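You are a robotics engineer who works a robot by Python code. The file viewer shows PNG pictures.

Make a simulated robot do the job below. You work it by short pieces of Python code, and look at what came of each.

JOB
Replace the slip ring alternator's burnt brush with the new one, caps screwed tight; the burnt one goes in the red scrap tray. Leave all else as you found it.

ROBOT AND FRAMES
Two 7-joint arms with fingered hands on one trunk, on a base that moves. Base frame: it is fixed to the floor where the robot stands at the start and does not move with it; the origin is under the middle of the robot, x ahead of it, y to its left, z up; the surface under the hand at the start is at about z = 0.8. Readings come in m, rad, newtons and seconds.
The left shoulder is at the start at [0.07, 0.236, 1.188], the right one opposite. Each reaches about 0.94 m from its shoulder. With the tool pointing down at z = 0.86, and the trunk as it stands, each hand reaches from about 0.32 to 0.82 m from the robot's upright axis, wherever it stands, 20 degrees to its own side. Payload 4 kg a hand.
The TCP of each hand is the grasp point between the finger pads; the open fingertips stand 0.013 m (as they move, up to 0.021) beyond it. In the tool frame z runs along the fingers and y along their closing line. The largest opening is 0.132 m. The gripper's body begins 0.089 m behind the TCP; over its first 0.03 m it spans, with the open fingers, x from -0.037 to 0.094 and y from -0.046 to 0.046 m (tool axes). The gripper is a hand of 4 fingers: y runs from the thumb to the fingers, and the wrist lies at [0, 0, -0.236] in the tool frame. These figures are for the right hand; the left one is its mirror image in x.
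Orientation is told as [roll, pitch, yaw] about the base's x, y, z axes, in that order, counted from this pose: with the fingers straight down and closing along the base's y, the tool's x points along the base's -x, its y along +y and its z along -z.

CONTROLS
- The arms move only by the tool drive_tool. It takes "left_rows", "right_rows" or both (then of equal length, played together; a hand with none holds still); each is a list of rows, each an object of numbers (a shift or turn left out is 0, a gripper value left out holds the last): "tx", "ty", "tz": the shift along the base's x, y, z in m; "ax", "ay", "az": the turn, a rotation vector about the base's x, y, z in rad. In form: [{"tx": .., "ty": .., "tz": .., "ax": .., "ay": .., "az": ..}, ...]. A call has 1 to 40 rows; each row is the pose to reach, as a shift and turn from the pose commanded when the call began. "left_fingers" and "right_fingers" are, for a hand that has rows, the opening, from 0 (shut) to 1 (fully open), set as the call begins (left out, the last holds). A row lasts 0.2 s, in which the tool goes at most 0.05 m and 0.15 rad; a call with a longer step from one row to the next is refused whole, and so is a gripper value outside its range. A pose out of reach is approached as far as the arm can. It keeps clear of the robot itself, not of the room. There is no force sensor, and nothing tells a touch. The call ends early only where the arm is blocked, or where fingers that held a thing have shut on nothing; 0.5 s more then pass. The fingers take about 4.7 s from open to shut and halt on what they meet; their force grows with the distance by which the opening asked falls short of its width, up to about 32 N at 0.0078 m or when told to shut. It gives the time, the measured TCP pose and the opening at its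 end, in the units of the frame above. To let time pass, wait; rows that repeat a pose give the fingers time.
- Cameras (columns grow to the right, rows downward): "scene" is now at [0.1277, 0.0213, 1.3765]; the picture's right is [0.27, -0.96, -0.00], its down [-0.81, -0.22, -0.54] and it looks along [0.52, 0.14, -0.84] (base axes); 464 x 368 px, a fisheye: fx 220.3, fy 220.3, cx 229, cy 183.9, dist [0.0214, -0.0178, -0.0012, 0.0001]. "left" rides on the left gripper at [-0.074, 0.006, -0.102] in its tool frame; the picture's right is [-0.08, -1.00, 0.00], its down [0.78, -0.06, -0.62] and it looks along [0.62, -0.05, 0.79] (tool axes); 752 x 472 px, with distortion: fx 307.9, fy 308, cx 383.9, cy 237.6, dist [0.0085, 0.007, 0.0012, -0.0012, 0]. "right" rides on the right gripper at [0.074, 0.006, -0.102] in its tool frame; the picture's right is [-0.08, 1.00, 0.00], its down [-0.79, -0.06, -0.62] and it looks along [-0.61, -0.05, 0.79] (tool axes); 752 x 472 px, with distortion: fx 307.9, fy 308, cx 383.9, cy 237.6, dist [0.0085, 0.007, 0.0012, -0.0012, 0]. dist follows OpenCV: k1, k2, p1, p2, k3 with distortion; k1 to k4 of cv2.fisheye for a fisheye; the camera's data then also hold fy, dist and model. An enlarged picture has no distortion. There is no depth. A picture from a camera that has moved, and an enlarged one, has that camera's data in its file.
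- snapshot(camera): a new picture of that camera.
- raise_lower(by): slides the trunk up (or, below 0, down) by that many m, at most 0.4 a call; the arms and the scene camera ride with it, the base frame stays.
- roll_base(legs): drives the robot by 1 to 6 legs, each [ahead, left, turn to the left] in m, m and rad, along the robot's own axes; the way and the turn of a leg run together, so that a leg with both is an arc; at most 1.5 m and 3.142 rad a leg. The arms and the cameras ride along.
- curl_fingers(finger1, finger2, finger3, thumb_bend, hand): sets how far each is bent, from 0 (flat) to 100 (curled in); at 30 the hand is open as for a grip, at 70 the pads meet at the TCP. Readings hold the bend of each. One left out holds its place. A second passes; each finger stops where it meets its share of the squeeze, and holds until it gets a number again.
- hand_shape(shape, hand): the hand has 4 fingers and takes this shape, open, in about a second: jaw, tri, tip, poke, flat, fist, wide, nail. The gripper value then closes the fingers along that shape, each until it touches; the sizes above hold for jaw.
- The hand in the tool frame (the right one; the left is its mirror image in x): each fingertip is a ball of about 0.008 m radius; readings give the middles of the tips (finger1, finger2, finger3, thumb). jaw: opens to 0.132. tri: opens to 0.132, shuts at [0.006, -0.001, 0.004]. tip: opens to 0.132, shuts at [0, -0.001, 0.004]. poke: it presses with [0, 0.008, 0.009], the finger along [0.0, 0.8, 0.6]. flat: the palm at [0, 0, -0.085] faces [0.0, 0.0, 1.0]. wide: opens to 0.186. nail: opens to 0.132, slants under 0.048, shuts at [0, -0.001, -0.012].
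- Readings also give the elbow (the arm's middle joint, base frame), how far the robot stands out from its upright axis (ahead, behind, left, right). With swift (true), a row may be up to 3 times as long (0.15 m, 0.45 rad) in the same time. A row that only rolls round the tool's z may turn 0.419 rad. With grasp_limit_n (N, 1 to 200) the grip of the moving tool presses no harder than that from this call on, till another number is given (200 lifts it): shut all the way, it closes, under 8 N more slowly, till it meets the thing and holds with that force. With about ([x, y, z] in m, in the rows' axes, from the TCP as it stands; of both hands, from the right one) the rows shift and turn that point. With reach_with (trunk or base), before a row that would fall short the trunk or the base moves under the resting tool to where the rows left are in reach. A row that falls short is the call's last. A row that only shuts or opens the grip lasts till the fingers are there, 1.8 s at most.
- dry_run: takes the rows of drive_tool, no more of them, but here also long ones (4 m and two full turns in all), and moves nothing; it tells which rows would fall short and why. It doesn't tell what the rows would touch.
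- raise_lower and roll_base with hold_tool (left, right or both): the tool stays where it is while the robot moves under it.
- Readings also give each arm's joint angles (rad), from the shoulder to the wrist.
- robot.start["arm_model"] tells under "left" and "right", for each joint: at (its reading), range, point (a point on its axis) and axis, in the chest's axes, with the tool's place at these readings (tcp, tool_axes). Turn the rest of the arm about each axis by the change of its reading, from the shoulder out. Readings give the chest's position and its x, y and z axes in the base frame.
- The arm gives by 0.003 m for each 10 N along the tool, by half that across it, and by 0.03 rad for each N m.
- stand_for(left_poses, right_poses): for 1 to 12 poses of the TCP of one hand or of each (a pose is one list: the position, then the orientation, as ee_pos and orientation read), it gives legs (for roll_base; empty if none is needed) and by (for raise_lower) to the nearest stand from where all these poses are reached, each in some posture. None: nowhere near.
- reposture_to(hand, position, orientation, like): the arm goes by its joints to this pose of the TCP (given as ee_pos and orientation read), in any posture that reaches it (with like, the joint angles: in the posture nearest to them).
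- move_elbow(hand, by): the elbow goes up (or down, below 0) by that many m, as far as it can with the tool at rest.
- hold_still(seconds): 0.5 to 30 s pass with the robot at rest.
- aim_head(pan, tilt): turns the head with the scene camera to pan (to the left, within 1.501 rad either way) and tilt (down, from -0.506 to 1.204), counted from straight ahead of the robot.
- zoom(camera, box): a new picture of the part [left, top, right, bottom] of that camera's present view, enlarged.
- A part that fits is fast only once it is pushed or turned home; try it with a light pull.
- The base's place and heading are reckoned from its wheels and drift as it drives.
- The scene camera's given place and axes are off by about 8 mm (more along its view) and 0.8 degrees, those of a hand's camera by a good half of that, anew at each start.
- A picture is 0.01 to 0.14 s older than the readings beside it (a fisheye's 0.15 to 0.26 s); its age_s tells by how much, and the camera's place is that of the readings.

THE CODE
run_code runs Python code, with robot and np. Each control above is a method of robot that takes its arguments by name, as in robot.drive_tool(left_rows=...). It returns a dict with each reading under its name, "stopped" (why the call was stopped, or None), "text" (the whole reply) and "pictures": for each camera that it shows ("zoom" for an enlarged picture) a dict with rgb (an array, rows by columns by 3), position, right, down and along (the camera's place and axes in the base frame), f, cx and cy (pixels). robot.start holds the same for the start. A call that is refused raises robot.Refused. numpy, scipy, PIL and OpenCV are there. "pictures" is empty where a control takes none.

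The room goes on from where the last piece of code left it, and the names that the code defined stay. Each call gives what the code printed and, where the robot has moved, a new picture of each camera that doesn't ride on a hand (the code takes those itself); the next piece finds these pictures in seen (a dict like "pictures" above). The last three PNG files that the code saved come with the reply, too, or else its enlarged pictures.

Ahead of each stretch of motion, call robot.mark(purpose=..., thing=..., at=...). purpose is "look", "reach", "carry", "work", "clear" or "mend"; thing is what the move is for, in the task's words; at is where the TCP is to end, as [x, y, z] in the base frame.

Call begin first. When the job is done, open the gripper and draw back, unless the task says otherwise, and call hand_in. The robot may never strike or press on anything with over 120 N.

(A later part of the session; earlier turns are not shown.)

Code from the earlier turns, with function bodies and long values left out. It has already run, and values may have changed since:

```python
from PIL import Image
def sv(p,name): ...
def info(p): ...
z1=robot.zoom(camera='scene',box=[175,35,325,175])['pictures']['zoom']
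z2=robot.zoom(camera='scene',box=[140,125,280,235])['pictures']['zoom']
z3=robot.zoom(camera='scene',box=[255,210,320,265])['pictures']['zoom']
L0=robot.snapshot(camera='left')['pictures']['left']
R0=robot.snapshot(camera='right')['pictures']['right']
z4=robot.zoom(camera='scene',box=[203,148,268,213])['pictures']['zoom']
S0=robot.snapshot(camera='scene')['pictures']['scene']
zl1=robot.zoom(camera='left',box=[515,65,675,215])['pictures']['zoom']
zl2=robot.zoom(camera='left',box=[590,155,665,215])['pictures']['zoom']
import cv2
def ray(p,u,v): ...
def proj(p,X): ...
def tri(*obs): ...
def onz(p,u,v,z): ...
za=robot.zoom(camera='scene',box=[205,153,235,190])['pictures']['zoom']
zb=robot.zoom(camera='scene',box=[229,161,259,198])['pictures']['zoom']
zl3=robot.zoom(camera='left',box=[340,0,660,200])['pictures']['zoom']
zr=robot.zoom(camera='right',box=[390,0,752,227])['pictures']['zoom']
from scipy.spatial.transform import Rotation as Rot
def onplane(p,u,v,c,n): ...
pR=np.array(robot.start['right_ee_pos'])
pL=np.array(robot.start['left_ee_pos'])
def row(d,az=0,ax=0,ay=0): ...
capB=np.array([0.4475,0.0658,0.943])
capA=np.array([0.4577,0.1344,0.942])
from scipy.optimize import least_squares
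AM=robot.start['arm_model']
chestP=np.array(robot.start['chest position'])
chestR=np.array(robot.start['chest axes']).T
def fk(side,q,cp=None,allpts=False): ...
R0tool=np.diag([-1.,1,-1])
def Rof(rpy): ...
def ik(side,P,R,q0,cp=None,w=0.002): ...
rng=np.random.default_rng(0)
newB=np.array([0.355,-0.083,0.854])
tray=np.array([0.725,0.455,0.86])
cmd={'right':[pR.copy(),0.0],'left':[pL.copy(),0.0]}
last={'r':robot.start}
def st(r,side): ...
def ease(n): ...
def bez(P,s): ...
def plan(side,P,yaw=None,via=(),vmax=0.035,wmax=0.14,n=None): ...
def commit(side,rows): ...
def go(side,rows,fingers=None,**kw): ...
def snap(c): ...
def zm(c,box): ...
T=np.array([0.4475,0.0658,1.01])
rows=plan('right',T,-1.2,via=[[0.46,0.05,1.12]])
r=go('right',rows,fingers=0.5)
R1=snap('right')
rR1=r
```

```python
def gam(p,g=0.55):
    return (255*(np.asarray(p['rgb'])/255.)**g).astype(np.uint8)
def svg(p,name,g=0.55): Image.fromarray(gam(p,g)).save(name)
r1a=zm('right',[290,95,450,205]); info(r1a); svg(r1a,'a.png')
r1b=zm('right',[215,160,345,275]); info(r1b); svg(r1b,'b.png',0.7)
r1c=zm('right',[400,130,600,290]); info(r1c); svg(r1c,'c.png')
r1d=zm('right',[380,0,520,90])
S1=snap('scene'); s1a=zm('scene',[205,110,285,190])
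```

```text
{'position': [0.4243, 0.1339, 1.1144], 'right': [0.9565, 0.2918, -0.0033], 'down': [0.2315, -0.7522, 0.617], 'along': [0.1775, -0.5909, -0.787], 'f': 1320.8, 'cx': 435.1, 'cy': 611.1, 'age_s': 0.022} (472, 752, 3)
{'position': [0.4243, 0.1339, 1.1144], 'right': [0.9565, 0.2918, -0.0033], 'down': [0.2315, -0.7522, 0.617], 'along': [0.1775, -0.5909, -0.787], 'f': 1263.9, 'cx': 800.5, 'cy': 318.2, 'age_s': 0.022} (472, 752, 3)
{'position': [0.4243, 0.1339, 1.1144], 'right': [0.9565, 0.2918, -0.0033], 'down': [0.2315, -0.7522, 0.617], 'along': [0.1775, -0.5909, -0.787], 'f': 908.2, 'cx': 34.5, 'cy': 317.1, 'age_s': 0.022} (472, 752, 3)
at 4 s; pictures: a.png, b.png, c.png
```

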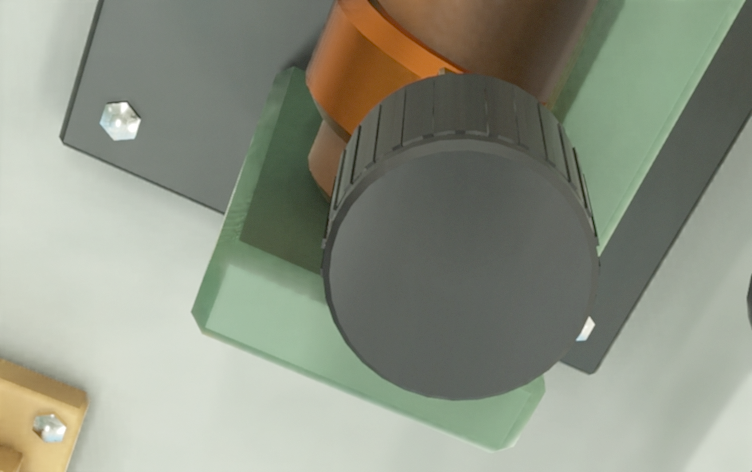

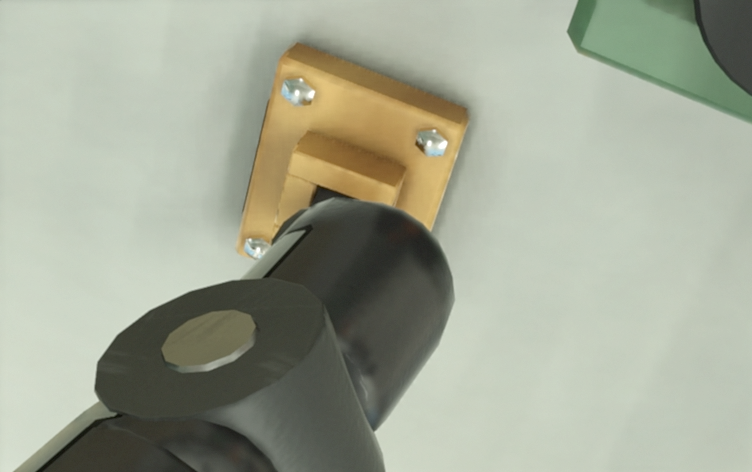

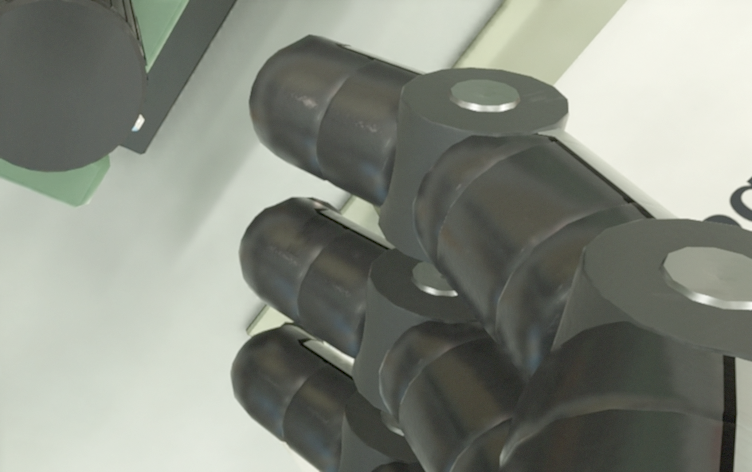

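```python
def toolpose(r,side): return np.array(r[side+'_ee_pos']),Rof(r[side+'_orientation'])
def tipsW(r,side):
    p,R=toolpose(r,side); return [p+R@np.array(t) for t in r[side+'_fingertips']]
print([proj(r1c,t) for t in tipsW(rR1,'right')[:3]],proj(r1b,tipsW(rR1,'right')[3]))
CAL={'scene':np.zeros(6),'left':np.zeros(6),'right':np.zeros(6)}
def cor(p,cam,cal=None):
    e=(cal or CAL)[cam]
    A=np.array([p['right'],p['down'],p['along']]).T
    q={k:v for k,v in p.items()}
    q['position']=np.array(p['position'])+A@e[:3]
    A2=A@Rot.from_rotvec(e[3:]).as_matrix()
    q['right'],q['down'],q['along']=A2.T
    return q
OBS={
 'capA':[('scene',z4,121,102),('left',zl1,277,256)],
 'capB':[('scene',z4,298,165),('left',zl1,459,299),('right',r1a,461,277)],
 'newtop':[('scene',z3,234,187),('left',zl2,526,345)],
 'sFR':[('scene',z4,437,294),('left',zl1,466,65),('right',zr,196,34),('right',r1a,581,327)],
 'sNR':[('scene',z2,369,361),('left',zl1,306,313),('right',r1a,120,121)],
 'hFR':[('scene',z3,282,212),('left',zl2,567,187)],
 'hNL':[('scene',z3,134,234),('left',zl2,213,284),('right',r1b,298,92)],
 'hNR':[('scene',z3,261,287),('left',zl2,439,339),('right',r1b,258,247)],
 'hFL':[('scene',z3,158,161),('right',r1b,431,142)],
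 'sNL':[('scene',z2,60,234),('left',zl3,51,272)],
 'signBR':[('scene',z1,333,432),('right',zr,54,225)],
 'burntTR':[('scene',z1,186,179),('right',R0,677,305)],
 'burntTL':[('scene',z1,149,175),('right',R0,725,307)],
 'burntBR':[('scene',z1,158,317),('right',zr,514,356)],
 'baseNL':[('scene',z2,159,101),('right',zr,657,244)],
 'baseNR':[('scene',z1,324,460),('right',zr,48,206)],
 'tabNR':[('scene',S0,351,303),('left',L0,692,257)],
 'tabNL':[('scene',S0,78.7,181.5),('left',L0,156,152)],
 'tabFR':[('scene',S0,369,162.5),('right',R0,234,214),('right',R1,467,378)],
}
tw=tipsW(rR1,'right')
KNOWN=[('right',r1c,308,93,tw[0]),('right',r1c,291,249,tw[1]),('right',r1c,280,373,tw[2]),('right',r1b,374,279,tw[3])]
def BA(verbose=True,tipsig=0.001):
    names=list(OBS); cams=['scene','left','right']
    X0=np.array([tri(*[(cor(p,c),u,v) for c,p,u,v in OBS[n]])[0] for n in names])
    pre=[]
    def local(p,u,v):
        A=np.array([p['right'],p['down'],p['along']]).T; o,d=ray(p,u,v); return o,A,np.linalg.solve(A,d)
    for i,n in enumerate(names):
        for c,p,u,v in OBS[n]:
            o,A,dl=local(p,u,v); dist=np.linalg.norm(X0[i]-o)
            pre.append((cams.index(c),o,A,dl,i,None,np.sqrt(0.0004**2+(dist*0.0015)**2+(dist*1.0/p['f'])**2),n))
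    for c,p,u,v,X in KNOWN:
        o,A,dl=local(p,u,v); pre.append((cams.index(c),o,A,dl,None,X,tipsig,'known'))
    sig=np.array([[.006,.006,.01,.01,.01,.01],[.003,.003,.005,.006,.006,.006],[.003,.003,.005,.006,.006,.006]])
    def f(x,rep=False):
        E=x[:18].reshape(3,6); X=x[18:].reshape(-1,3); Rs=[Rot.from_rotvec(e[3:]).as_matrix() for e in E]; out=[]
        for ci,o,A,dl,i,Xk,s,n in pre:
            oo=o+A@E[ci,:3]; d=A@Rs[ci]@dl; d=d/np.linalg.norm(d); w=(X[i] if i is not None else Xk)-oo
            e=w-d*(d@w); out.append(e/s)
            if rep and np.linalg.norm(e/s)>1.3: print('  res',n,cams[ci],np.round(e*1000,1),round(s*1000,1))
        return np.r_[np.concatenate(out),(E/sig).ravel()]
    s=least_squares(f,np.r_[np.concatenate([CAL[c] for c in cams]),X0.ravel()],loss='soft_l1',f_scale=2,x_scale=0.001)
    if verbose: f(s.x,True)
    sd=np.sqrt(np.diag(np.linalg.inv(s.jac.T@s.jac)))
    for i,c in enumerate(cams):
        CAL[c]=s.x[6*i:6*i+6]; print(c,CAL[c],sd[6*i:6*i+6])
    P={n:s.x[18+3*i:21+3*i] for i,n in enumerate(names)}
    if verbose:
        for i,n in enumerate(names): print(n,P[n],sd[18+3*i:21+3*i])
    return P
PT=BA()
```

```text
[array([345.5292,  83.099 ]), array([320.7157, 236.811 ]), array([306.9705, 360.5586])] [383.9578 271.6276]
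scene [-0.0004 -0.0032 -0.0143  0.0105  0.0028 -0.0089] [0.0033 0.0041 0.0037 0.0069 0.0049 0.0047]
left [ 0.0006  0.0004  0.0017 -0.001   0.0021  0.0026] [0.0023 0.0022 0.0028 0.0044 0.0039 0.0046]
right [ 0.0037 -0.0012 -0.0025 -0.0012 -0.0046  0.0021] [0.0008 0.0007 0.0016 0.0036 0.0039 0.0042]
capA [0.4608 0.1371 0.9517] [0.0012 0.0013 0.0023]
capB [0.4505 0.0683 0.9521] [0.0008 0.0011 0.0022]
newtop [ 0.358  -0.0837  0.8603] [0.0016 0.0021 0.0027]
sFR [0.5013 0.0075 0.8163] [0.0009 0.0012 0.0026]
sNR [0.3858 0.0245 0.8165] [0.0014 0.0015 0.003 ]
hFR [ 0.3718 -0.1138  0.8171] [0.0017 0.0024 0.0031]
hNL [ 0.3443 -0.0535  0.8171] [0.0017 0.002  0.0028]
hNR [ 0.3359 -0.1079  0.818 ] [0.0018 0.0023 0.0028]
hFL [ 0.3797 -0.0584  0.8177] [0.0015 0.002  0.003 ]
sNL [0.435  0.3558 0.817 ] [0.002  0.0023 0.0042]
signBR [ 0.5841 -0.0764  0.8612] [0.0022 0.0015 0.005 ]
burntTR [0.7314 0.1599 1.0607] [0.0045 0.0032 0.0035]
burntTL [0.7373 0.2058 1.0581] [0.0046 0.0036 0.0035]
burntBR [0.6555 0.1718 0.9267] [0.0029 0.0028 0.0042]
baseNL [0.6453 0.3352 0.8072] [0.0035 0.0044 0.0061]
baseNR [ 0.5885 -0.0773  0.7995] [0.0024 0.0017 0.0059]
tabNR [ 0.2088 -0.3079  0.8068] [0.0038 0.0064 0.0063]
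tabNL [0.3511 0.6734 0.802 ] [0.0042 0.0076 0.008 ]
tabFR [ 0.7559 -0.3935  0.8011] [0.0051 0.0063 0.0067]
at 4 s; pictures: none, as the robot has not moved
```

```python
def intool(r,side,p,u,v,x):
    P,R=toolpose(r,side); X=onplane(cor(p,side),u,v,P+R[:,0]*x,R[:,0]); return R.T@(X-P)
for xx in [0.008,0.010]:
    print('f1 DIP',intool(rR1,'right',r1c,485,97,0.023+xx),'edges',intool(rR1,'right',r1c,402,97,0.023+xx),intool(rR1,'right',r1c,568,106,0.023+xx))
    print('f1 PIP',intool(rR1,'right',R1,618,225,0.023+xx))
    print('th DIP',intool(rR1,'right',r1b,210,343,xx),'PIP',intool(rR1,'right',R1,150,318,xx))
    print('open f1 DIP',intool(robot.start,'right',R0,603,162,0.023+xx),'PIP',intool(robot.start,'right',R0,631,228,0.023+xx))
    print('open th DIP',intool(robot.start,'right',R0,174,246,xx),'PIP',intool(robot.start,'right',R0,160,313,xx))
# cap circle
c=cor(r1a,'right')
pts=[(461,151),(329,275),(596,280),(461,399),(370,185),(555,185),(365,365),(560,362)]
for z in [0.952]:
    W=np.array([onz(c,u,v,z) for u,v in pts]); print(W.mean(0),np.linalg.norm(W-W.mean(0),axis=1))
def circ(c,r,n=60,ax=(0,0,1)):
    ax=np.array(ax,float); ax/=np.linalg.norm(ax); a=np.cross(ax,[1,0,0.01]);a/=np.linalg.norm(a);b=np.cross(ax,a)
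    return [np.array(c)+r*(np.cos(t)*a+np.sin(t)*b) for t in np.linspace(0,2*np.pi,n)]
def draw(p,cam,lines,g=0.6,col=(255,0,255)):
    im=np.ascontiguousarray(gam(p,g)); q=cor(p,cam)
    for l in lines:
        uv=np.array([proj(q,X) for X in l]); cv2.polylines(im,[np.round(np.clip(uv,-1e4,1e4)*16).astype(np.int32)],False,col,1,cv2.LINE_AA,4)
    return im
A_,B_=PT['capA'],PT['capB']; ax=PT['sNL']-PT['sNR']; ax[2]=0; ax/=np.linalg.norm(ax); print(ax,np.arctan2(-ax[0],ax[1]))
lines=[circ(B_,0.0175),circ(B_-[0,0,0.03],0.018),circ(A_,0.0175),circ(A_-[0,0,0.03],0.018),circ(np.r_[A_[:2],0.878]+ax*0.04,0.058,ax=ax),circ(np.r_[A_[:2],0.878]+ax*0.05,0.06,ax=ax)]
Image.fromarray(draw(r1a,'right',lines[:2])).save('a.png')
Image.fromarray(np.hstack([draw(za,'scene',lines),draw(zb,'scene',lines)])).save('b.png')
Image.fromarray(draw(zl1,'left',lines)).save('c.png')
```

```text
f1 DIP [ 0.031   0.0524 -0.0164] edges [ 0.031   0.0445 -0.015 ] [ 0.031   0.0592 -0.0197]
f1 PIP [ 0.031   0.0572 -0.049 ]
th DIP [ 0.008  -0.0485 -0.0167] PIP [ 0.008  -0.062  -0.0485]
open f1 DIP [ 0.031   0.0726 -0.0139] PIP [ 0.031   0.0612 -0.0467]
open th DIP [ 0.008  -0.0774 -0.0122] PIP [ 0.008  -0.0635 -0.0446]
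f1 DIP [ 0.033   0.0505 -0.0204] edges [ 0.033   0.0429 -0.0191] [ 0.033   0.0569 -0.0236]
f1 PIP [ 0.033   0.055  -0.0515]
th DIP [ 0.01   -0.0467 -0.0193] PIP [ 0.01   -0.0599 -0.0502]
open f1 DIP [ 0.033   0.0699 -0.0178] PIP [ 0.033   0.0589 -0.0492]
open th DIP [ 0.01   -0.0749 -0.0149] PIP [ 0.01   -0.0614 -0.0463]
[0.4506 0.0682 0.952 ] [0.0168 0.0175 0.0176 0.0178 0.0172 0.0171 0.0182 0.0181]
[0.1469 0.9892 0.    ] -0.14741479610274197
at 4 s; pictures: a.png, b.png, c.png
```

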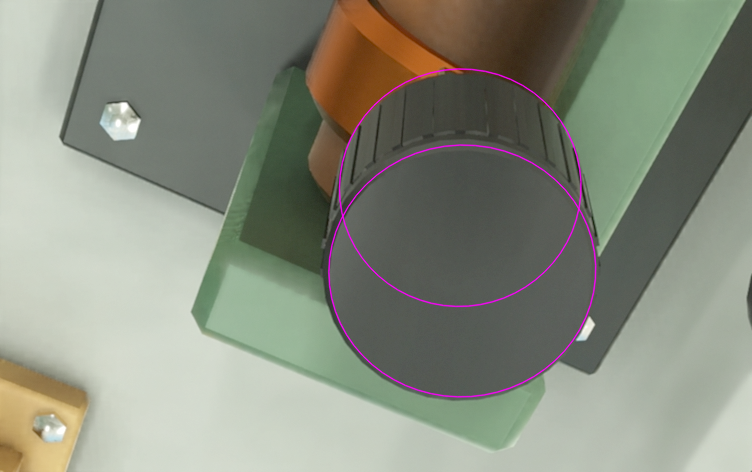

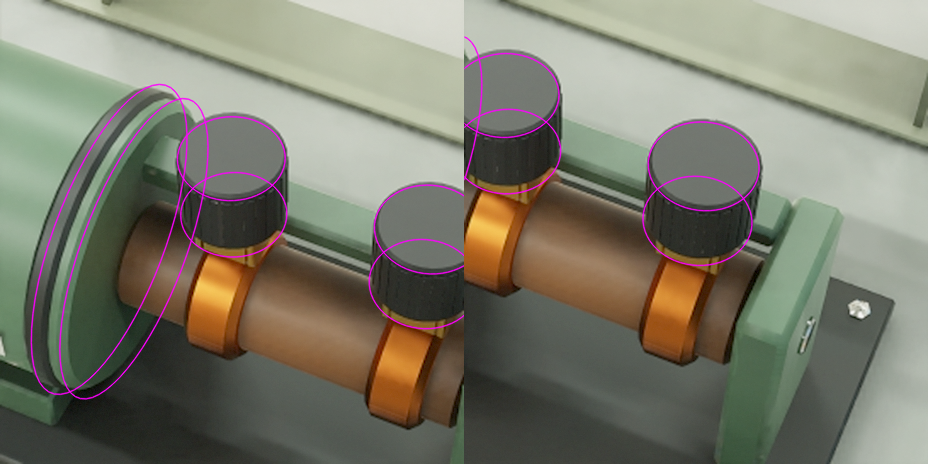

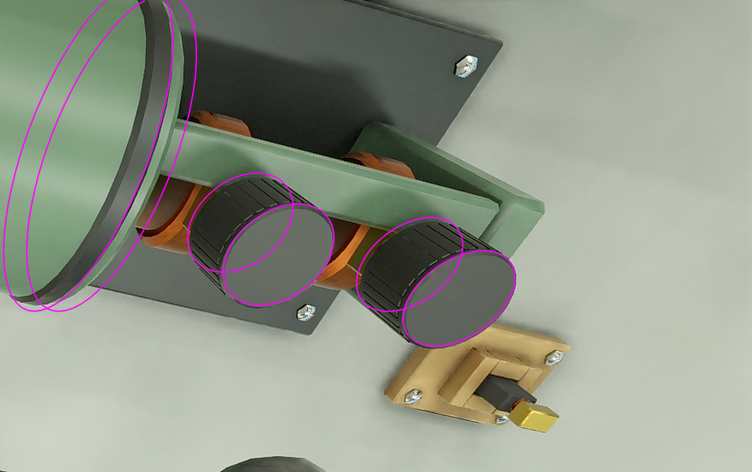

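```python
print(fk('right',rR1['right_joint angles'])[0])
def sync(side,r=None):
    r=r or last['r']; cmd[side][0]=np.array(r[side+'_ee_pos'])
sync('right')
T=np.array([0.4505,0.0682,0.946])
r=go('right',plan('right',T,via=[[0.4505,0.0682,0.99]],vmax=0.02)); rR2=r
R2=snap('right'); sv(R2,'a.png')
u,v=proj(cor(R2,'right'),B_); print(u,v)
r2a=zm('right',[u-140,v-110,u+140,v+70]); Image.fromarray(draw(r2a,'right',[circ(B_,0.017),circ(B_-[0,0,0.027],0.018)])).save('b.png')
```

```text
[0.443  0.0623 1.0134]
t 4.9 stopped None right pos [0.4515, 0.068, 0.944] ori [-0.004, -0.002, -1.195] w 0.0649 bend [50.0, 50.0, 50.0, 50.0]
  tips [[0.0224, 0.0411, 0.0049], [-0.0004, 0.0406, 0.0049], [-0.0232, 0.041, 0.0047], [-0.0001, -0.0424, 0.0024]] 
  q [2.077, -0.014, -1.929, 1.716, -1.138, 0.449, 2.934] elbow [0.3798, -0.2012, 1.345] chest [0.0045, 0.0021, 1.1874] cmd [array([0.4505, 0.0682, 0.946 ]), -1.2]
375.2212923834687 239.1585593939953
at 5 s; pictures: scene, a.png, b.png
```

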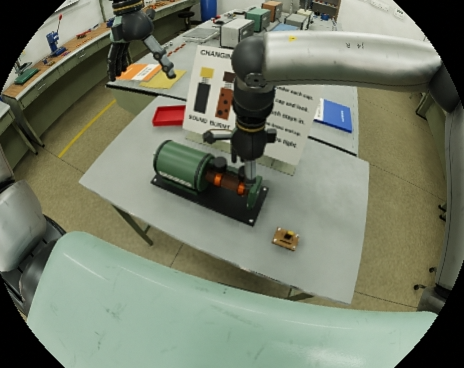

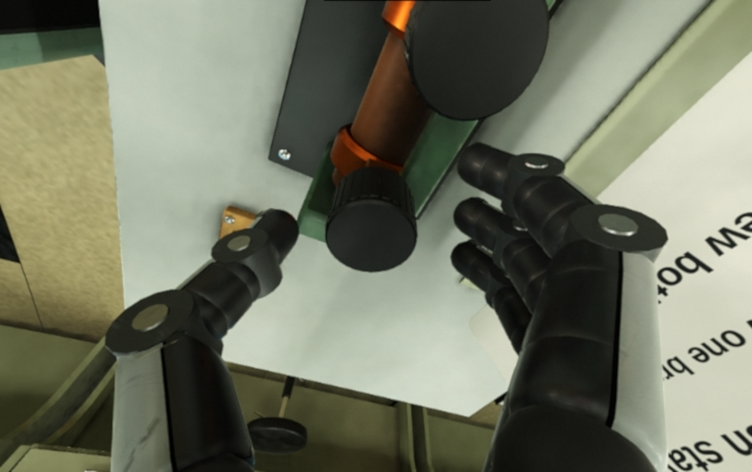

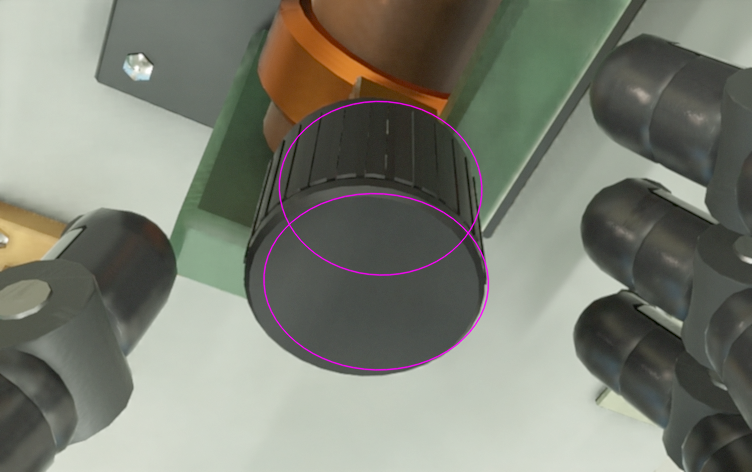

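```python
print(fk('right',rR2['right_joint angles'])[0])
def fitcirc(p,cam,pts,z):
    c=cor(p,cam); W=np.array([onz(c,u,v,z) for u,v in pts])[:,:2]
    s=least_squares(lambda x:np.linalg.norm(W-x[:2],axis=1)-x[2],np.r_[W.mean(0),0.017]); return s.x,np.abs(s.fun).max()
p2=[(370,194),(250,280),(483,285),(367,373),(290,216),(450,217),(285,346),(452,344)]
P,R=toolpose(rR2,'right')
for z in [0.948,0.950,0.952,0.954]:
    x2,e2=fitcirc(r2a,'right',p2,z); x1,e1=fitcirc(r1a,'right',[(461,151),(329,275),(594,280),(461,397),(370,185),(555,185),(366,362),(557,359)],z)
    print(z,x1,x2,'tool',R.T@(np.r_[x2[:2],z]-P))
print(tri((cor(r1a,'right'),120,121),(cor(r2a,'right'),138,66)),proj(cor(r2a,'right'),PT['sNR']))
def sph(p,cam,X,r):
    o=cor(p,cam)['position']; return circ(X,r,ax=np.array(X)-o)
Image.fromarray(draw(r2a,'right',[sph(r2a,'right',t,0.008) for t in tipsW(rR2,'right')])).save('a.png')
s2=zm('scene',[215,140,280,205]); Image.fromarray(draw(s2,'scene',[sph(s2,'scene',t,0.008) for t in tipsW(rR2,'right')]+[circ(B_,0.017)])).save('b.png')
```

```text
[0.4494 0.0675 0.9465]
0.948 [0.4512 0.0661 0.0178] [0.4501 0.0644 0.0183] tool [-0.0029 -0.0027 -0.004 ]
0.95 [0.4509 0.067  0.0176] [0.4497 0.0659 0.0179] tool [-0.0013 -0.0024 -0.006 ]
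0.952 [0.4506 0.0678 0.0173] [0.4494 0.0675 0.0176] tool [ 0.0003 -0.0022 -0.008 ]
0.954 [0.4503 0.0687 0.0171] [0.449  0.0691 0.0172] tool [ 0.0019 -0.002  -0.01  ]
(array([0.3855, 0.0261, 0.8196]), [0.0008, 0.0008]) [143.3186  68.6529]
at 5 s; pictures: a.png, b.png
```

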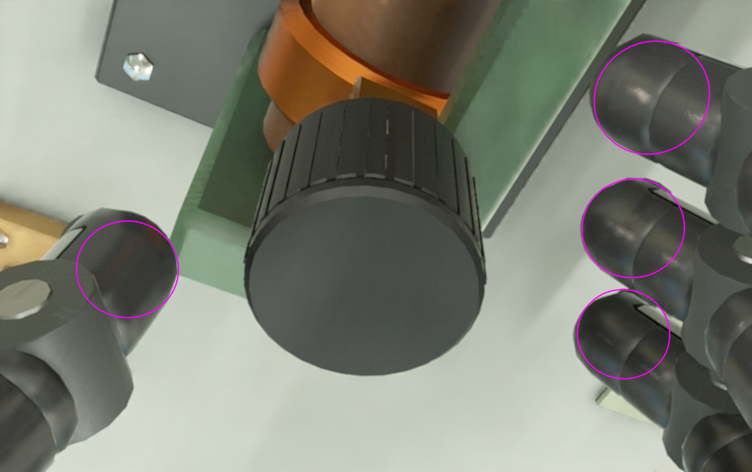

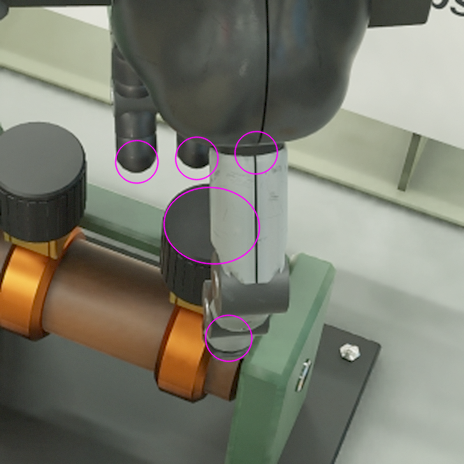

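```python
sync('right')
r=go('right',[row([-0.0011,-0.0004,0])]*3,fingers=0.0); rR3=r
print(r['text'].split('right_elbow')[1])
R3=snap('right'); r3a=zm('right',[235,129,515,309]); svg(r3a,'a.png')
```

```text
t 6.0 stopped None right pos [0.4508, 0.0688, 0.9449] ori [-0.003, -0.002, -1.195] w 0.0434 bend [57.0, 57.0, 57.0, 56.0]
  tips [[0.0231, 0.0287, 0.0049], [0.0001, 0.0293, 0.0053], [-0.0236, 0.0286, 0.004], [-0.0004, -0.0315, 0.0038]] 
  q [2.077, -0.012, -1.927, 1.721, -1.138, 0.447, 2.937] elbow [0.3778, -0.2014, 1.3475] chest [0.0043, 0.0022, 1.1874] cmd [array([0.4504, 0.0676, 0.944 ]), -1.2]
: [0.3778, -0.2014, 1.3475]
right joints allow a turn about the tool's z of: [0.175, -3.665]
trunk travel left (down, up): [-0.667, 0.273]
robot x, y, heading: [-0.0009, -0.0031, 0.001]
stands out: [0.6, 0.288, 0.499, 0.299]
chest position: [0.0043, 0.0022, 1.1874]
chest axes: [[1.0, 0.0, -0.0034], [0.0, 1.0, -0.0014], [0.0034, 0.0014, 1.0]]
head pan, tilt: [0.269, 0.993]
at 6 s; pictures: scene, a.png
```

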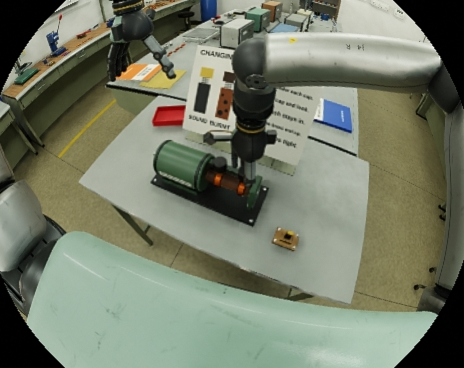

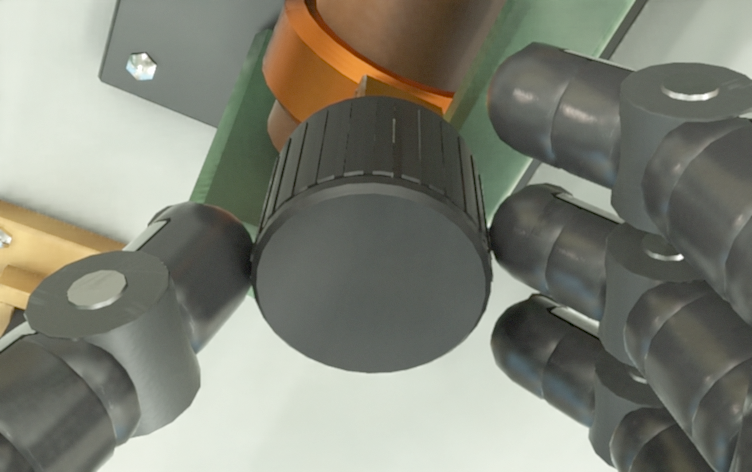

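```python
r=go('right',[row([0,0,0])],fingers=0.0); rR3=r
R3=snap('right'); r3a=zm('right',[235,129,515,309]); svg(r3a,'a.png')
```

```text
t 7.0 stopped None right pos [0.4509, 0.0688, 0.9449] ori [-0.003, -0.002, -1.195] w 0.0265 bend [66.0, 60.0, 66.0, 59.0]
  tips [[0.0226, 0.0138, 0.0053], [-0.0005, 0.0247, 0.0058], [-0.0231, 0.0138, 0.0047], [0.0, -0.029, 0.0035]] 
  q [2.077, -0.012, -1.927, 1.721, -1.138, 0.449, 2.937] elbow [0.3787, -0.2011, 1.3466] chest [0.0044, 0.0022, 1.1874] cmd [array([0.4504, 0.0676, 0.944 ]), -1.2]
at 7 s; pictures: scene, a.png
```

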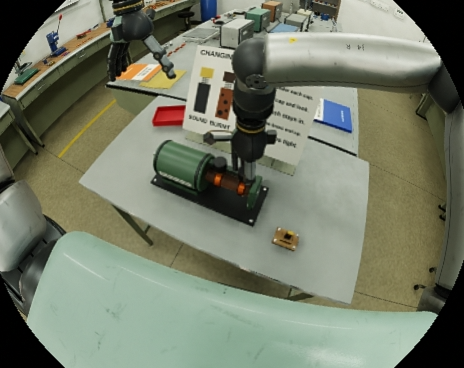

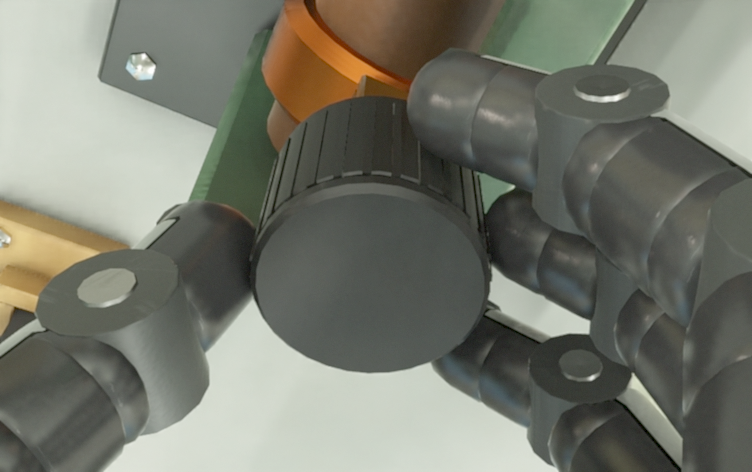

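```python
def turnrows(ang,dz,step=0.3):
    for n in range(1,41):
        e=ease(n)
        if np.diff(np.r_[0,e]).max()*abs(ang)<=step: break
    return [row([0,0,dz*s],ang*s) for s in e]
def abt(side,ty=-0.0015,tx=0):
    return (Rof([0,0,cmd[side][1]])@np.array([tx,ty,0])).tolist()
print(robot.dry_run(right_rows=turnrows(5.8,0.003))['text'])
robot.mark(purpose='work',thing='right brush cap',at=[0.4508,0.0688,0.948])
try:
    r=go('right',turnrows(1.6,0.0008,0.25),about=abt('right'))
except robot.Refused as e:
    print(e); r=go('right',turnrows(1.6,0.0008,0.145),about=abt('right'))
rR4=r;print(r['text'].split('right_elbow')[1])
R4=snap('right'); r4a=zm('right',[235,129,515,309]); svg(r4a,'a.png'); sv(R4,'b.png')
```

```text
every row is in reach
right fingertips at the last pose, as now bent (base frame): [[0.467, 0.09, 0.942], [0.475, 0.066, 0.941], [0.462, 0.044, 0.942], [0.423, 0.072, 0.943]]
t 9.5 stopped None right pos [0.4504, 0.067, 0.944] ori [-0.002, 0.002, 0.405] w 0.0206 bend [72.0, 61.0, 72.0, 61.0]
  tips [[0.0229, 0.0034, 0.0041], [0.0003, 0.0237, 0.0055], [-0.0231, 0.0036, 0.0033], [-0.0007, -0.0236, 0.0033]] 
  q [2.248, -0.079, -2.121, 1.768, -0.85, 0.55, 1.457] elbow [0.3517, -0.182, 1.3907] chest [0.0056, 0.0014, 1.1889] cmd [array([0.4504, 0.0676, 0.9448]), 0.40000000000000013]
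: [0.3517, -0.182, 1.3907]
right joints allow a turn about the tool's z of: [1.745, -2.094]
trunk travel left (down, up): [-0.667, 0.273]
robot x, y, heading: [-0.0008, -0.0031, 0.001]
stands out: [0.601, 0.288, 0.499, 0.299]
chest position: [0.0056, 0.0014, 1.1889]
chest axes: [[1.0, 0.0, -0.004], [0.0, 1.0, -0.0009], [0.004, 0.0009, 1.0]]
head pan, tilt: [0.269, 0.993]
at 10 s; pictures: scene, a.png, b.png
```

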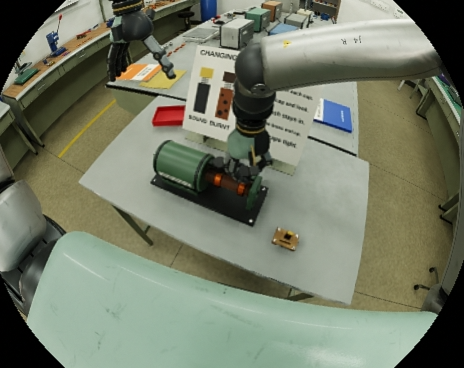

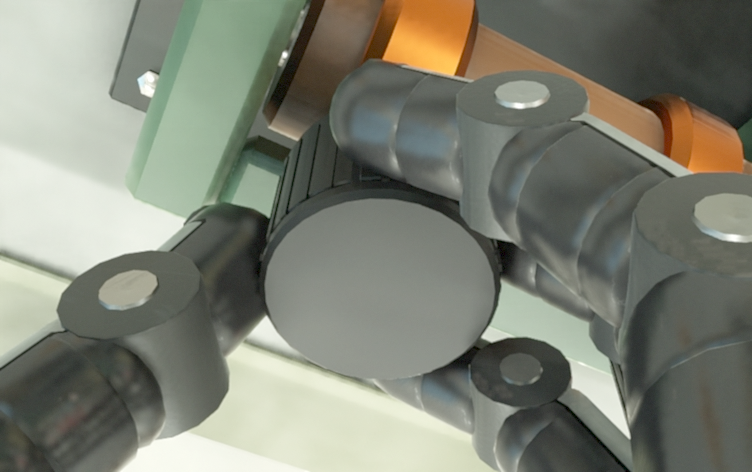

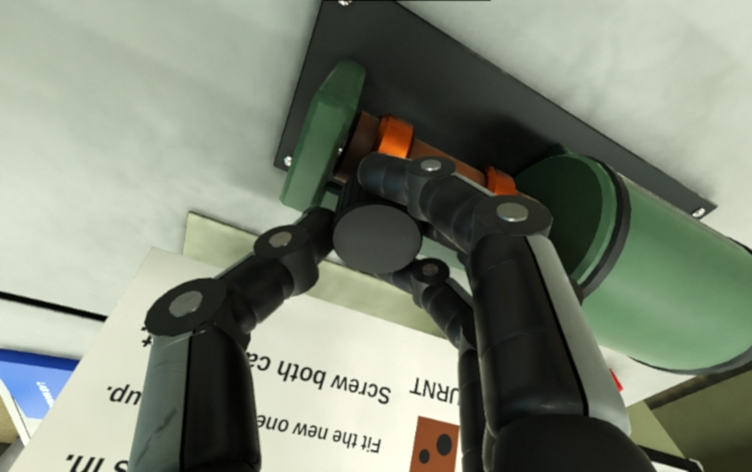

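```python
rows=turnrows(4.15,0.0027,0.3)
print(robot.dry_run(right_rows=rows)['text'])
r=go('right',rows)
rR5=r;print(r['text'].split('right_elbow')[1])
R5=snap('right'); r5a=zm('right',[235,129,515,309]); svg(r5a,'a.png'); sv(R5,'b.png')
s5=zm('scene',[210,140,275,205]); svg(s5,'c.png')
```

```text
every row is in reach
right fingertips at the last pose, as now bent (base frame): [[0.456, 0.092, 0.944], [0.472, 0.066, 0.943], [0.449, 0.046, 0.944], [0.426, 0.073, 0.945]]
t 13.2 stopped None right pos [0.45, 0.0681, 0.9451] ori [0.004, -0.004, -1.734] w 0.0206 bend [72.0, 60.0, 72.0, 61.0]
  tips [[0.0229, 0.0034, 0.0041], [0.0002, 0.0252, 0.0053], [-0.0231, 0.0036, 0.0033], [0.0005, -0.0222, 0.0023]] 
  q [2.382, -0.161, -2.267, 1.799, -0.595, 0.609, -2.569] elbow [0.3185, -0.1554, 1.4181] chest [0.0042, 0.0016, 1.187] cmd [array([0.4504, 0.0676, 0.9475]), 4.550000000000001]
: [0.3185, -0.1554, 1.4181]
right joints allow a turn about the tool's z of: [5.934, -0.524]
trunk travel left (down, up): [-0.667, 0.273]
robot x, y, heading: [-0.0009, -0.0031, 0.001]
stands out: [0.601, 0.288, 0.499, 0.3]
chest position: [0.0042, 0.0016, 1.187]
chest axes: [[1.0, 0.0, -0.0037], [0.0, 1.0, -0.0015], [0.0037, 0.0015, 1.0]]
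head pan, tilt: [0.269, 0.993]
at 13 s; pictures: scene, a.png, b.png, c.png
```

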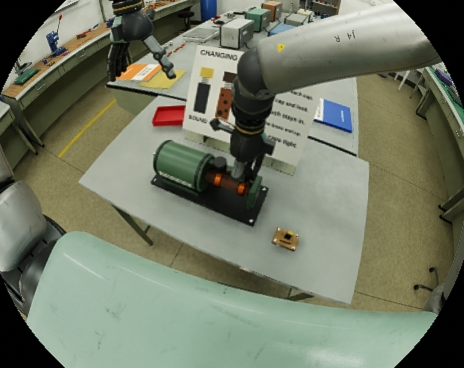

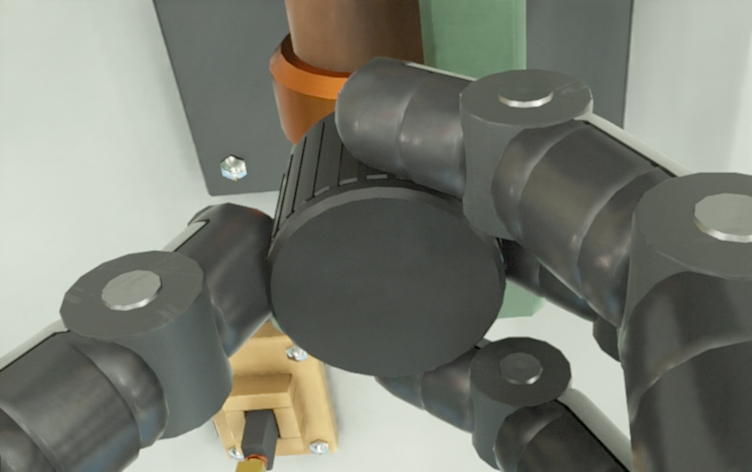

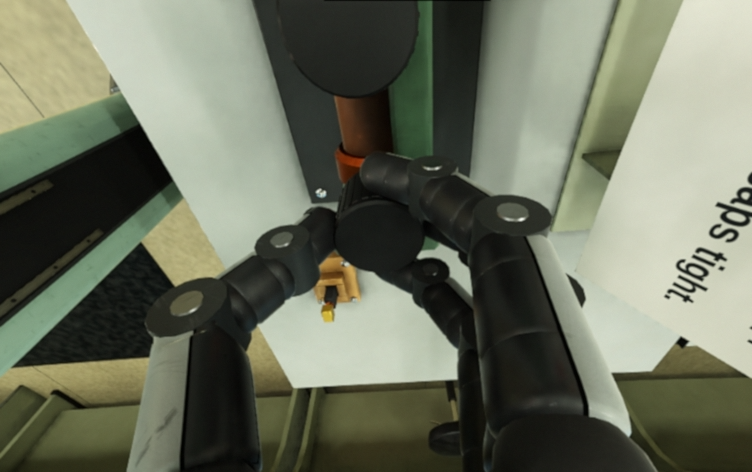

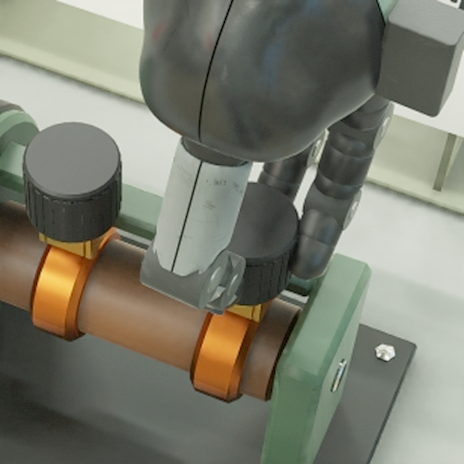

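```python
robot.mark(purpose='work',thing='right brush cap',at=[0.4504,0.0676,0.952])
r=go('right',[row([0,0,0.002]),row([0,0,0.004])]); rR6=r
r6a=zm('right',[235,129,515,309]); svg(r6a,'a.png')
s6=zm('scene',[210,140,275,205])
ln=[circ(B_,0.0173),circ(B_-[0,0,0.027],0.018),circ(A_,0.0173),circ(A_-[0,0,0.027],0.018)]
Image.fromarray(np.hstack([draw(s5,'scene',ln),draw(s6,'scene',ln)])).save('b.png')
```

```text
t 13.8 stopped None right pos [0.4486, 0.0689, 0.9446] ori [0.004, -0.004, -1.734] w 0.0205 bend [71.0, 60.0, 72.0, 61.0]
  tips [[0.0226, 0.0051, 0.0048], [0.0002, 0.0252, 0.0053], [-0.0231, 0.0036, 0.0033], [0.0005, -0.0222, 0.0023]] 
  q [2.386, -0.157, -2.265, 1.805, -0.597, 0.609, -2.566] elbow [0.3167, -0.1583, 1.4169] chest [0.0059, 0.002, 1.1878] cmd [array([0.4504, 0.0676, 0.9515]), 4.550000000000001]
at 14 s; pictures: scene, a.png, b.png
```

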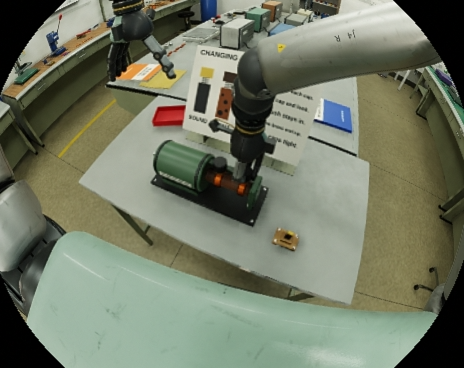

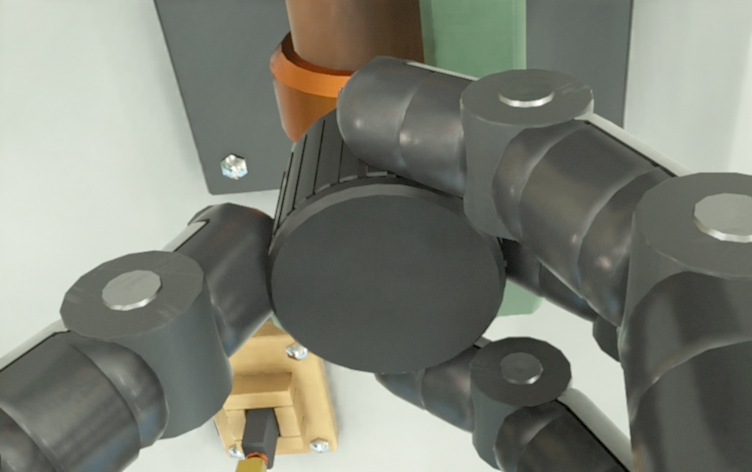

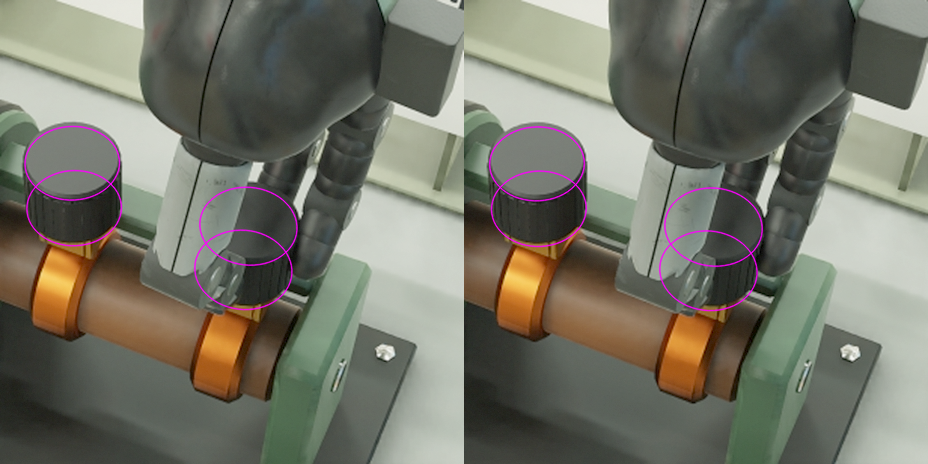

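```python
def unwrap(p,r,side,uv,ztool=-0.008,rad=0.0182,a0=-80,a1=80):
    P,R=toolpose(r,side); c=cor(p,side)
    C=onplane(c,uv[0],uv[1],P+R[:,2]*ztool,R[:,2])
    an=np.radians(np.arange(a0,a1,0.2)); hs=np.linspace(0.027,-0.002,130)
    X=C[None,None]+rad*(np.cos(an)[None,:,None]*R[:,0]+np.sin(an)[None,:,None]*R[:,1])+hs[:,None,None]*R[:,2]-c['position']
    u=c['cx']+c['f']*(X@c['right'])/(X@c['along']); v=c['cy']+c['f']*(X@c['down'])/(X@c['along'])
    im=cv2.remap(np.asarray(p['rgb']),u.astype(np.float32),v.astype(np.float32),cv2.INTER_CUBIC)
    return np.clip(im.astype(float)*4,0,255).astype(np.uint8)
Image.fromarray(np.vstack([unwrap(r2a,rR2,'right',(367,281)),unwrap(r3a,rR3,'right',(371,280)),unwrap(r4a,rR4,'right',(381,286)),unwrap(r5a,rR5,'right',(387,283)),unwrap(r6a,rR6,'right',(387,281))])).save('a.png')
```

```text
at 14 s; pictures: a.png
```

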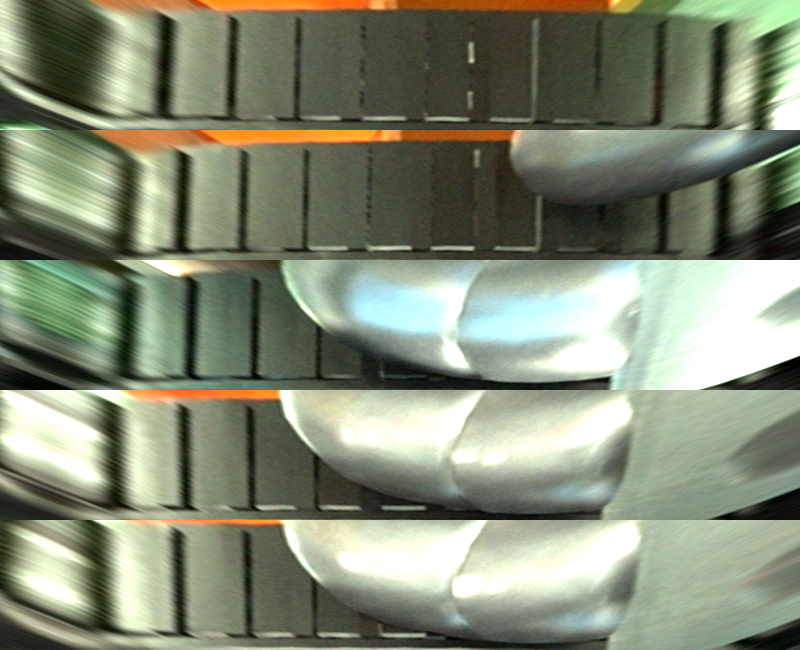

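```python
robot.mark(purpose='work',thing='right brush cap',at=[0.4504,0.0676,0.945])
r=go('right',[row([0,0,-0.006])]*6,fingers=0.35)
def rewind(ang,lift=0.018,d=(0,0,0),step=0.36):
    rows=turnrows(ang,0,step); n=len(rows); out=[row([0,0,lift*0.5],0)]
    for i,rw in enumerate(rows):
        s=rw['az']/ang; h=lift*(1 if i<n-2 else (0.85 if i==n-2 else 0.45))
        out.append(row(np.array(d)*s+[0,0,h],rw['az']))
    out.append(row(d,ang)); return out
rows=rewind(0.85-4.55)
try: r=go('right',rows)
except robot.Refused as e: print(e)
rR7=r
R7=snap('right'); r7a=zm('right',[235,129,515,309]); svg(r7a,'a.png'); sv(R7,'b.png')
```

```text
t 15.5 stopped None right pos [0.4485, 0.0693, 0.9441] ori [0.002, -0.004, -1.736] w 0.0508 bend [55.0, 54.0, 56.0, 55.0]
  tips [[0.0229, 0.0322, 0.0052], [0.0004, 0.0342, 0.005], [-0.0227, 0.0321, 0.0046], [0.0002, -0.0354, 0.0045]] 
  q [2.381, -0.161, -2.267, 1.798, -0.597, 0.611, -2.569] elbow [0.3177, -0.1556, 1.4197] chest [0.0043, 0.0023, 1.1872] cmd [array([0.4504, 0.0676, 0.9455]), 4.550000000000001]
row 14 steps farther than a row can; nothing moved
at 15 s; pictures: scene, a.png, b.png
```

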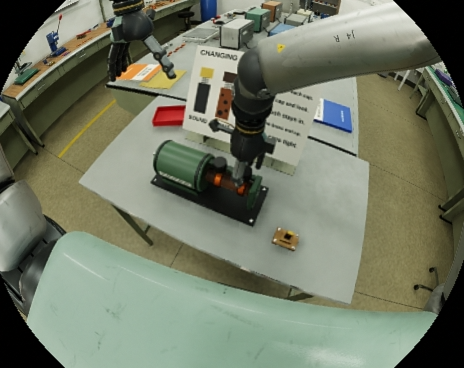

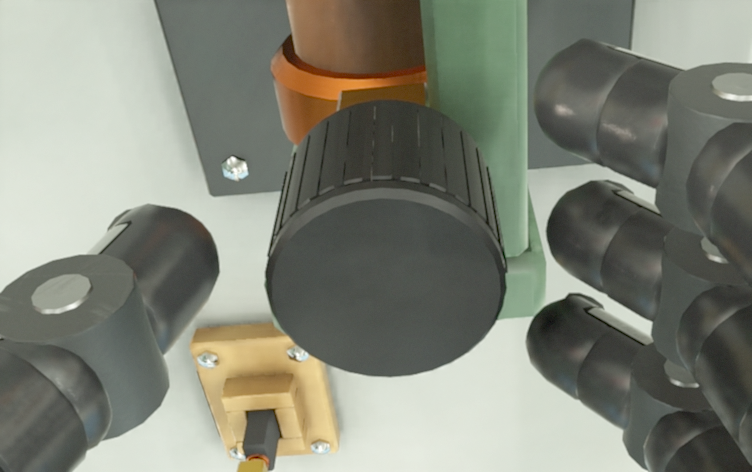

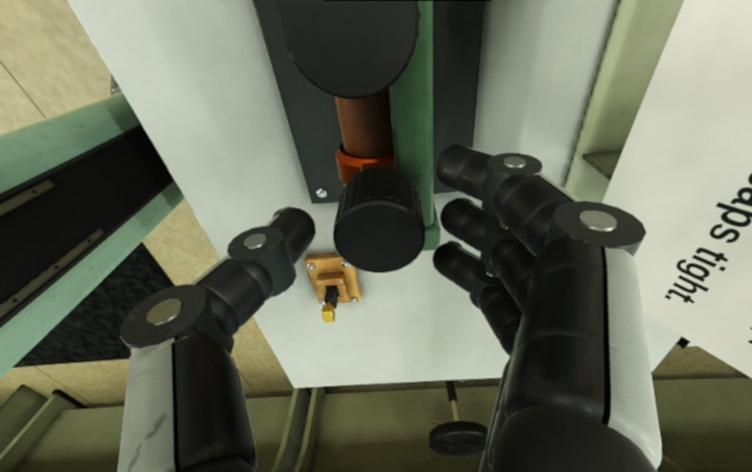

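```python
r7n=zm('right',[270,245,395,325]); svg(r7n,'c.png',0.8)
r7A=zm('right',[260,0,440,112])
def rewind(ang,lift=0.018,d=(0,0,0),step=0.38):
    sg=np.sign(ang); mid=abs(ang)-0.38; n=int(np.ceil(mid/step)); d=np.array(d,float)
    out=[row([0,0,lift*0.5],sg*0.05),row([0,0,lift],sg*0.19)]
    out+=[row([0,0,lift],sg*(0.19+mid*(i+1)/n)) for i in range(n)]
    out+=[row(d*0.6+[0,0,lift*0.5],sg*(abs(ang)-0.05)),row(d,ang)]
    return out
r=go('right',rewind(0.9-4.55,d=(0,0,-0.0005)))
rR8=r
R8=snap('right'); r8a=zm('right',[235,129,515,309]); svg(r8a,'a.png'); sv(R8,'b.png')
```

```text
t 18.6 stopped None right pos [0.4497, 0.0689, 0.9461] ori [0.0, 0.0, 0.894] w 0.0469 bend [56.0, 56.0, 56.0, 56.0]
  tips [[0.0229, 0.0305, 0.0043], [-0.0001, 0.0319, 0.0053], [-0.0228, 0.0314, 0.0048], [0.0, -0.0331, 0.0038]] 
  q [2.019, 0.007, -1.855, 1.714, -1.227, 0.401, 0.817] elbow [0.3845, -0.2085, 1.3297] chest [0.0047, 0.0021, 1.1868] cmd [array([0.4504, 0.0676, 0.945 ]), 0.9000000000000008]
at 19 s; pictures: scene, c.png, a.png, b.png
```

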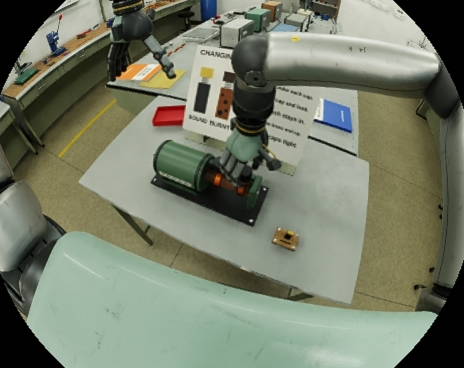

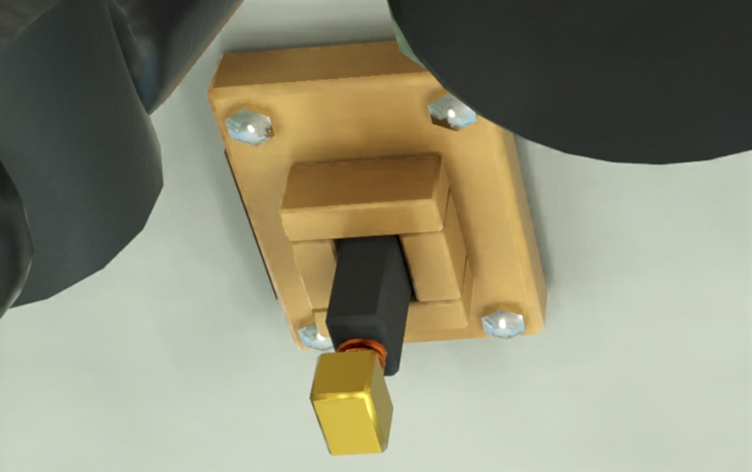

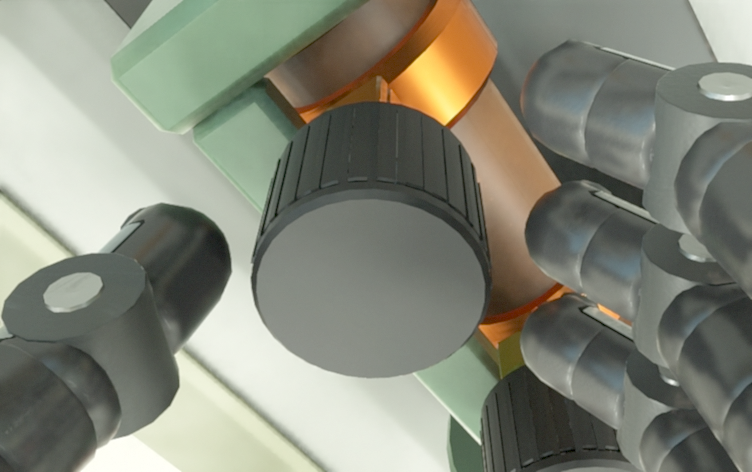

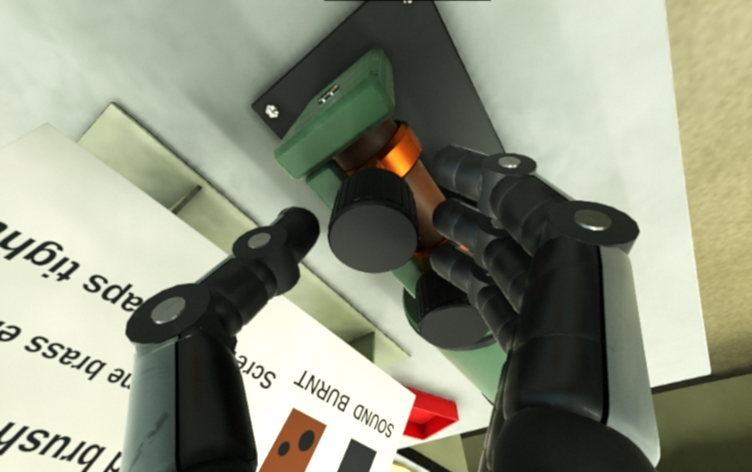

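```python
r8t=zm('right',[370,365,490,450]); sv(r8t,'c.png'); r8s=zm('right',[240,40,420,150])
d=[0.001,-0.0003,0]
r=go('right',[row(d)]*7,fingers=0.0)
r9a=zm('right',[235,129,515,309]); rR9=r
rows=turnrows(3.8,0.003,0.3)
print(robot.dry_run(right_rows=rows)['text'])
r=go('right',rows); rR10=r
r10a=zm('right',[235,129,515,309]); Image.fromarray(np.vstack([gam(r9a),gam(r10a)])).save('a.png')
s10=zm('scene',[210,140,275,205]); Image.fromarray(draw(s10,'scene',ln)).save('b.png')
```

```text
t 20.4 stopped None right pos [0.4501, 0.0692, 0.9477] ori [0.001, 0.001, 0.899] w 0.0242 bend [69.0, 60.0, 68.0, 59.0]
  tips [[0.0232, 0.0091, 0.0061], [-0.0005, 0.024, 0.0065], [-0.0226, 0.0125, 0.0052], [0.0003, -0.0281, 0.0045]] 
  q [2.019, 0.005, -1.855, 1.71, -1.227, 0.403, 0.813] elbow [0.3868, -0.2071, 1.3313] chest [0.0045, 0.002, 1.1868] cmd [array([0.4514, 0.0673, 0.945 ]), 0.9000000000000008]
every row is in reach
right fingertips at the last pose, as now bent (base frame): [[0.459, 0.092, 0.942], [0.474, 0.069, 0.942], [0.461, 0.046, 0.943], [0.422, 0.07, 0.944]]
t 24.0 stopped None right pos [0.4505, 0.0687, 0.9478] ori [0.006, -0.002, -1.586] w 0.0192 bend [73.0, 61.0, 72.0, 60.0]
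  tips [[0.024, 0.0012, 0.0038], [-0.0004, 0.0226, 0.005], [-0.0231, 0.0038, 0.0045], [0.0004, -0.0235, 0.0013]] 
  q [2.416, -0.18, -2.306, 1.806, -0.524, 0.62, -2.69] elbow [0.3088, -0.1506, 1.4272] chest [0.0037, 0.0016, 1.1884] cmd [array([0.4514, 0.0673, 0.948 ]), 4.700000000000001]
at 24 s; pictures: scene, c.png, a.png, b.png
```

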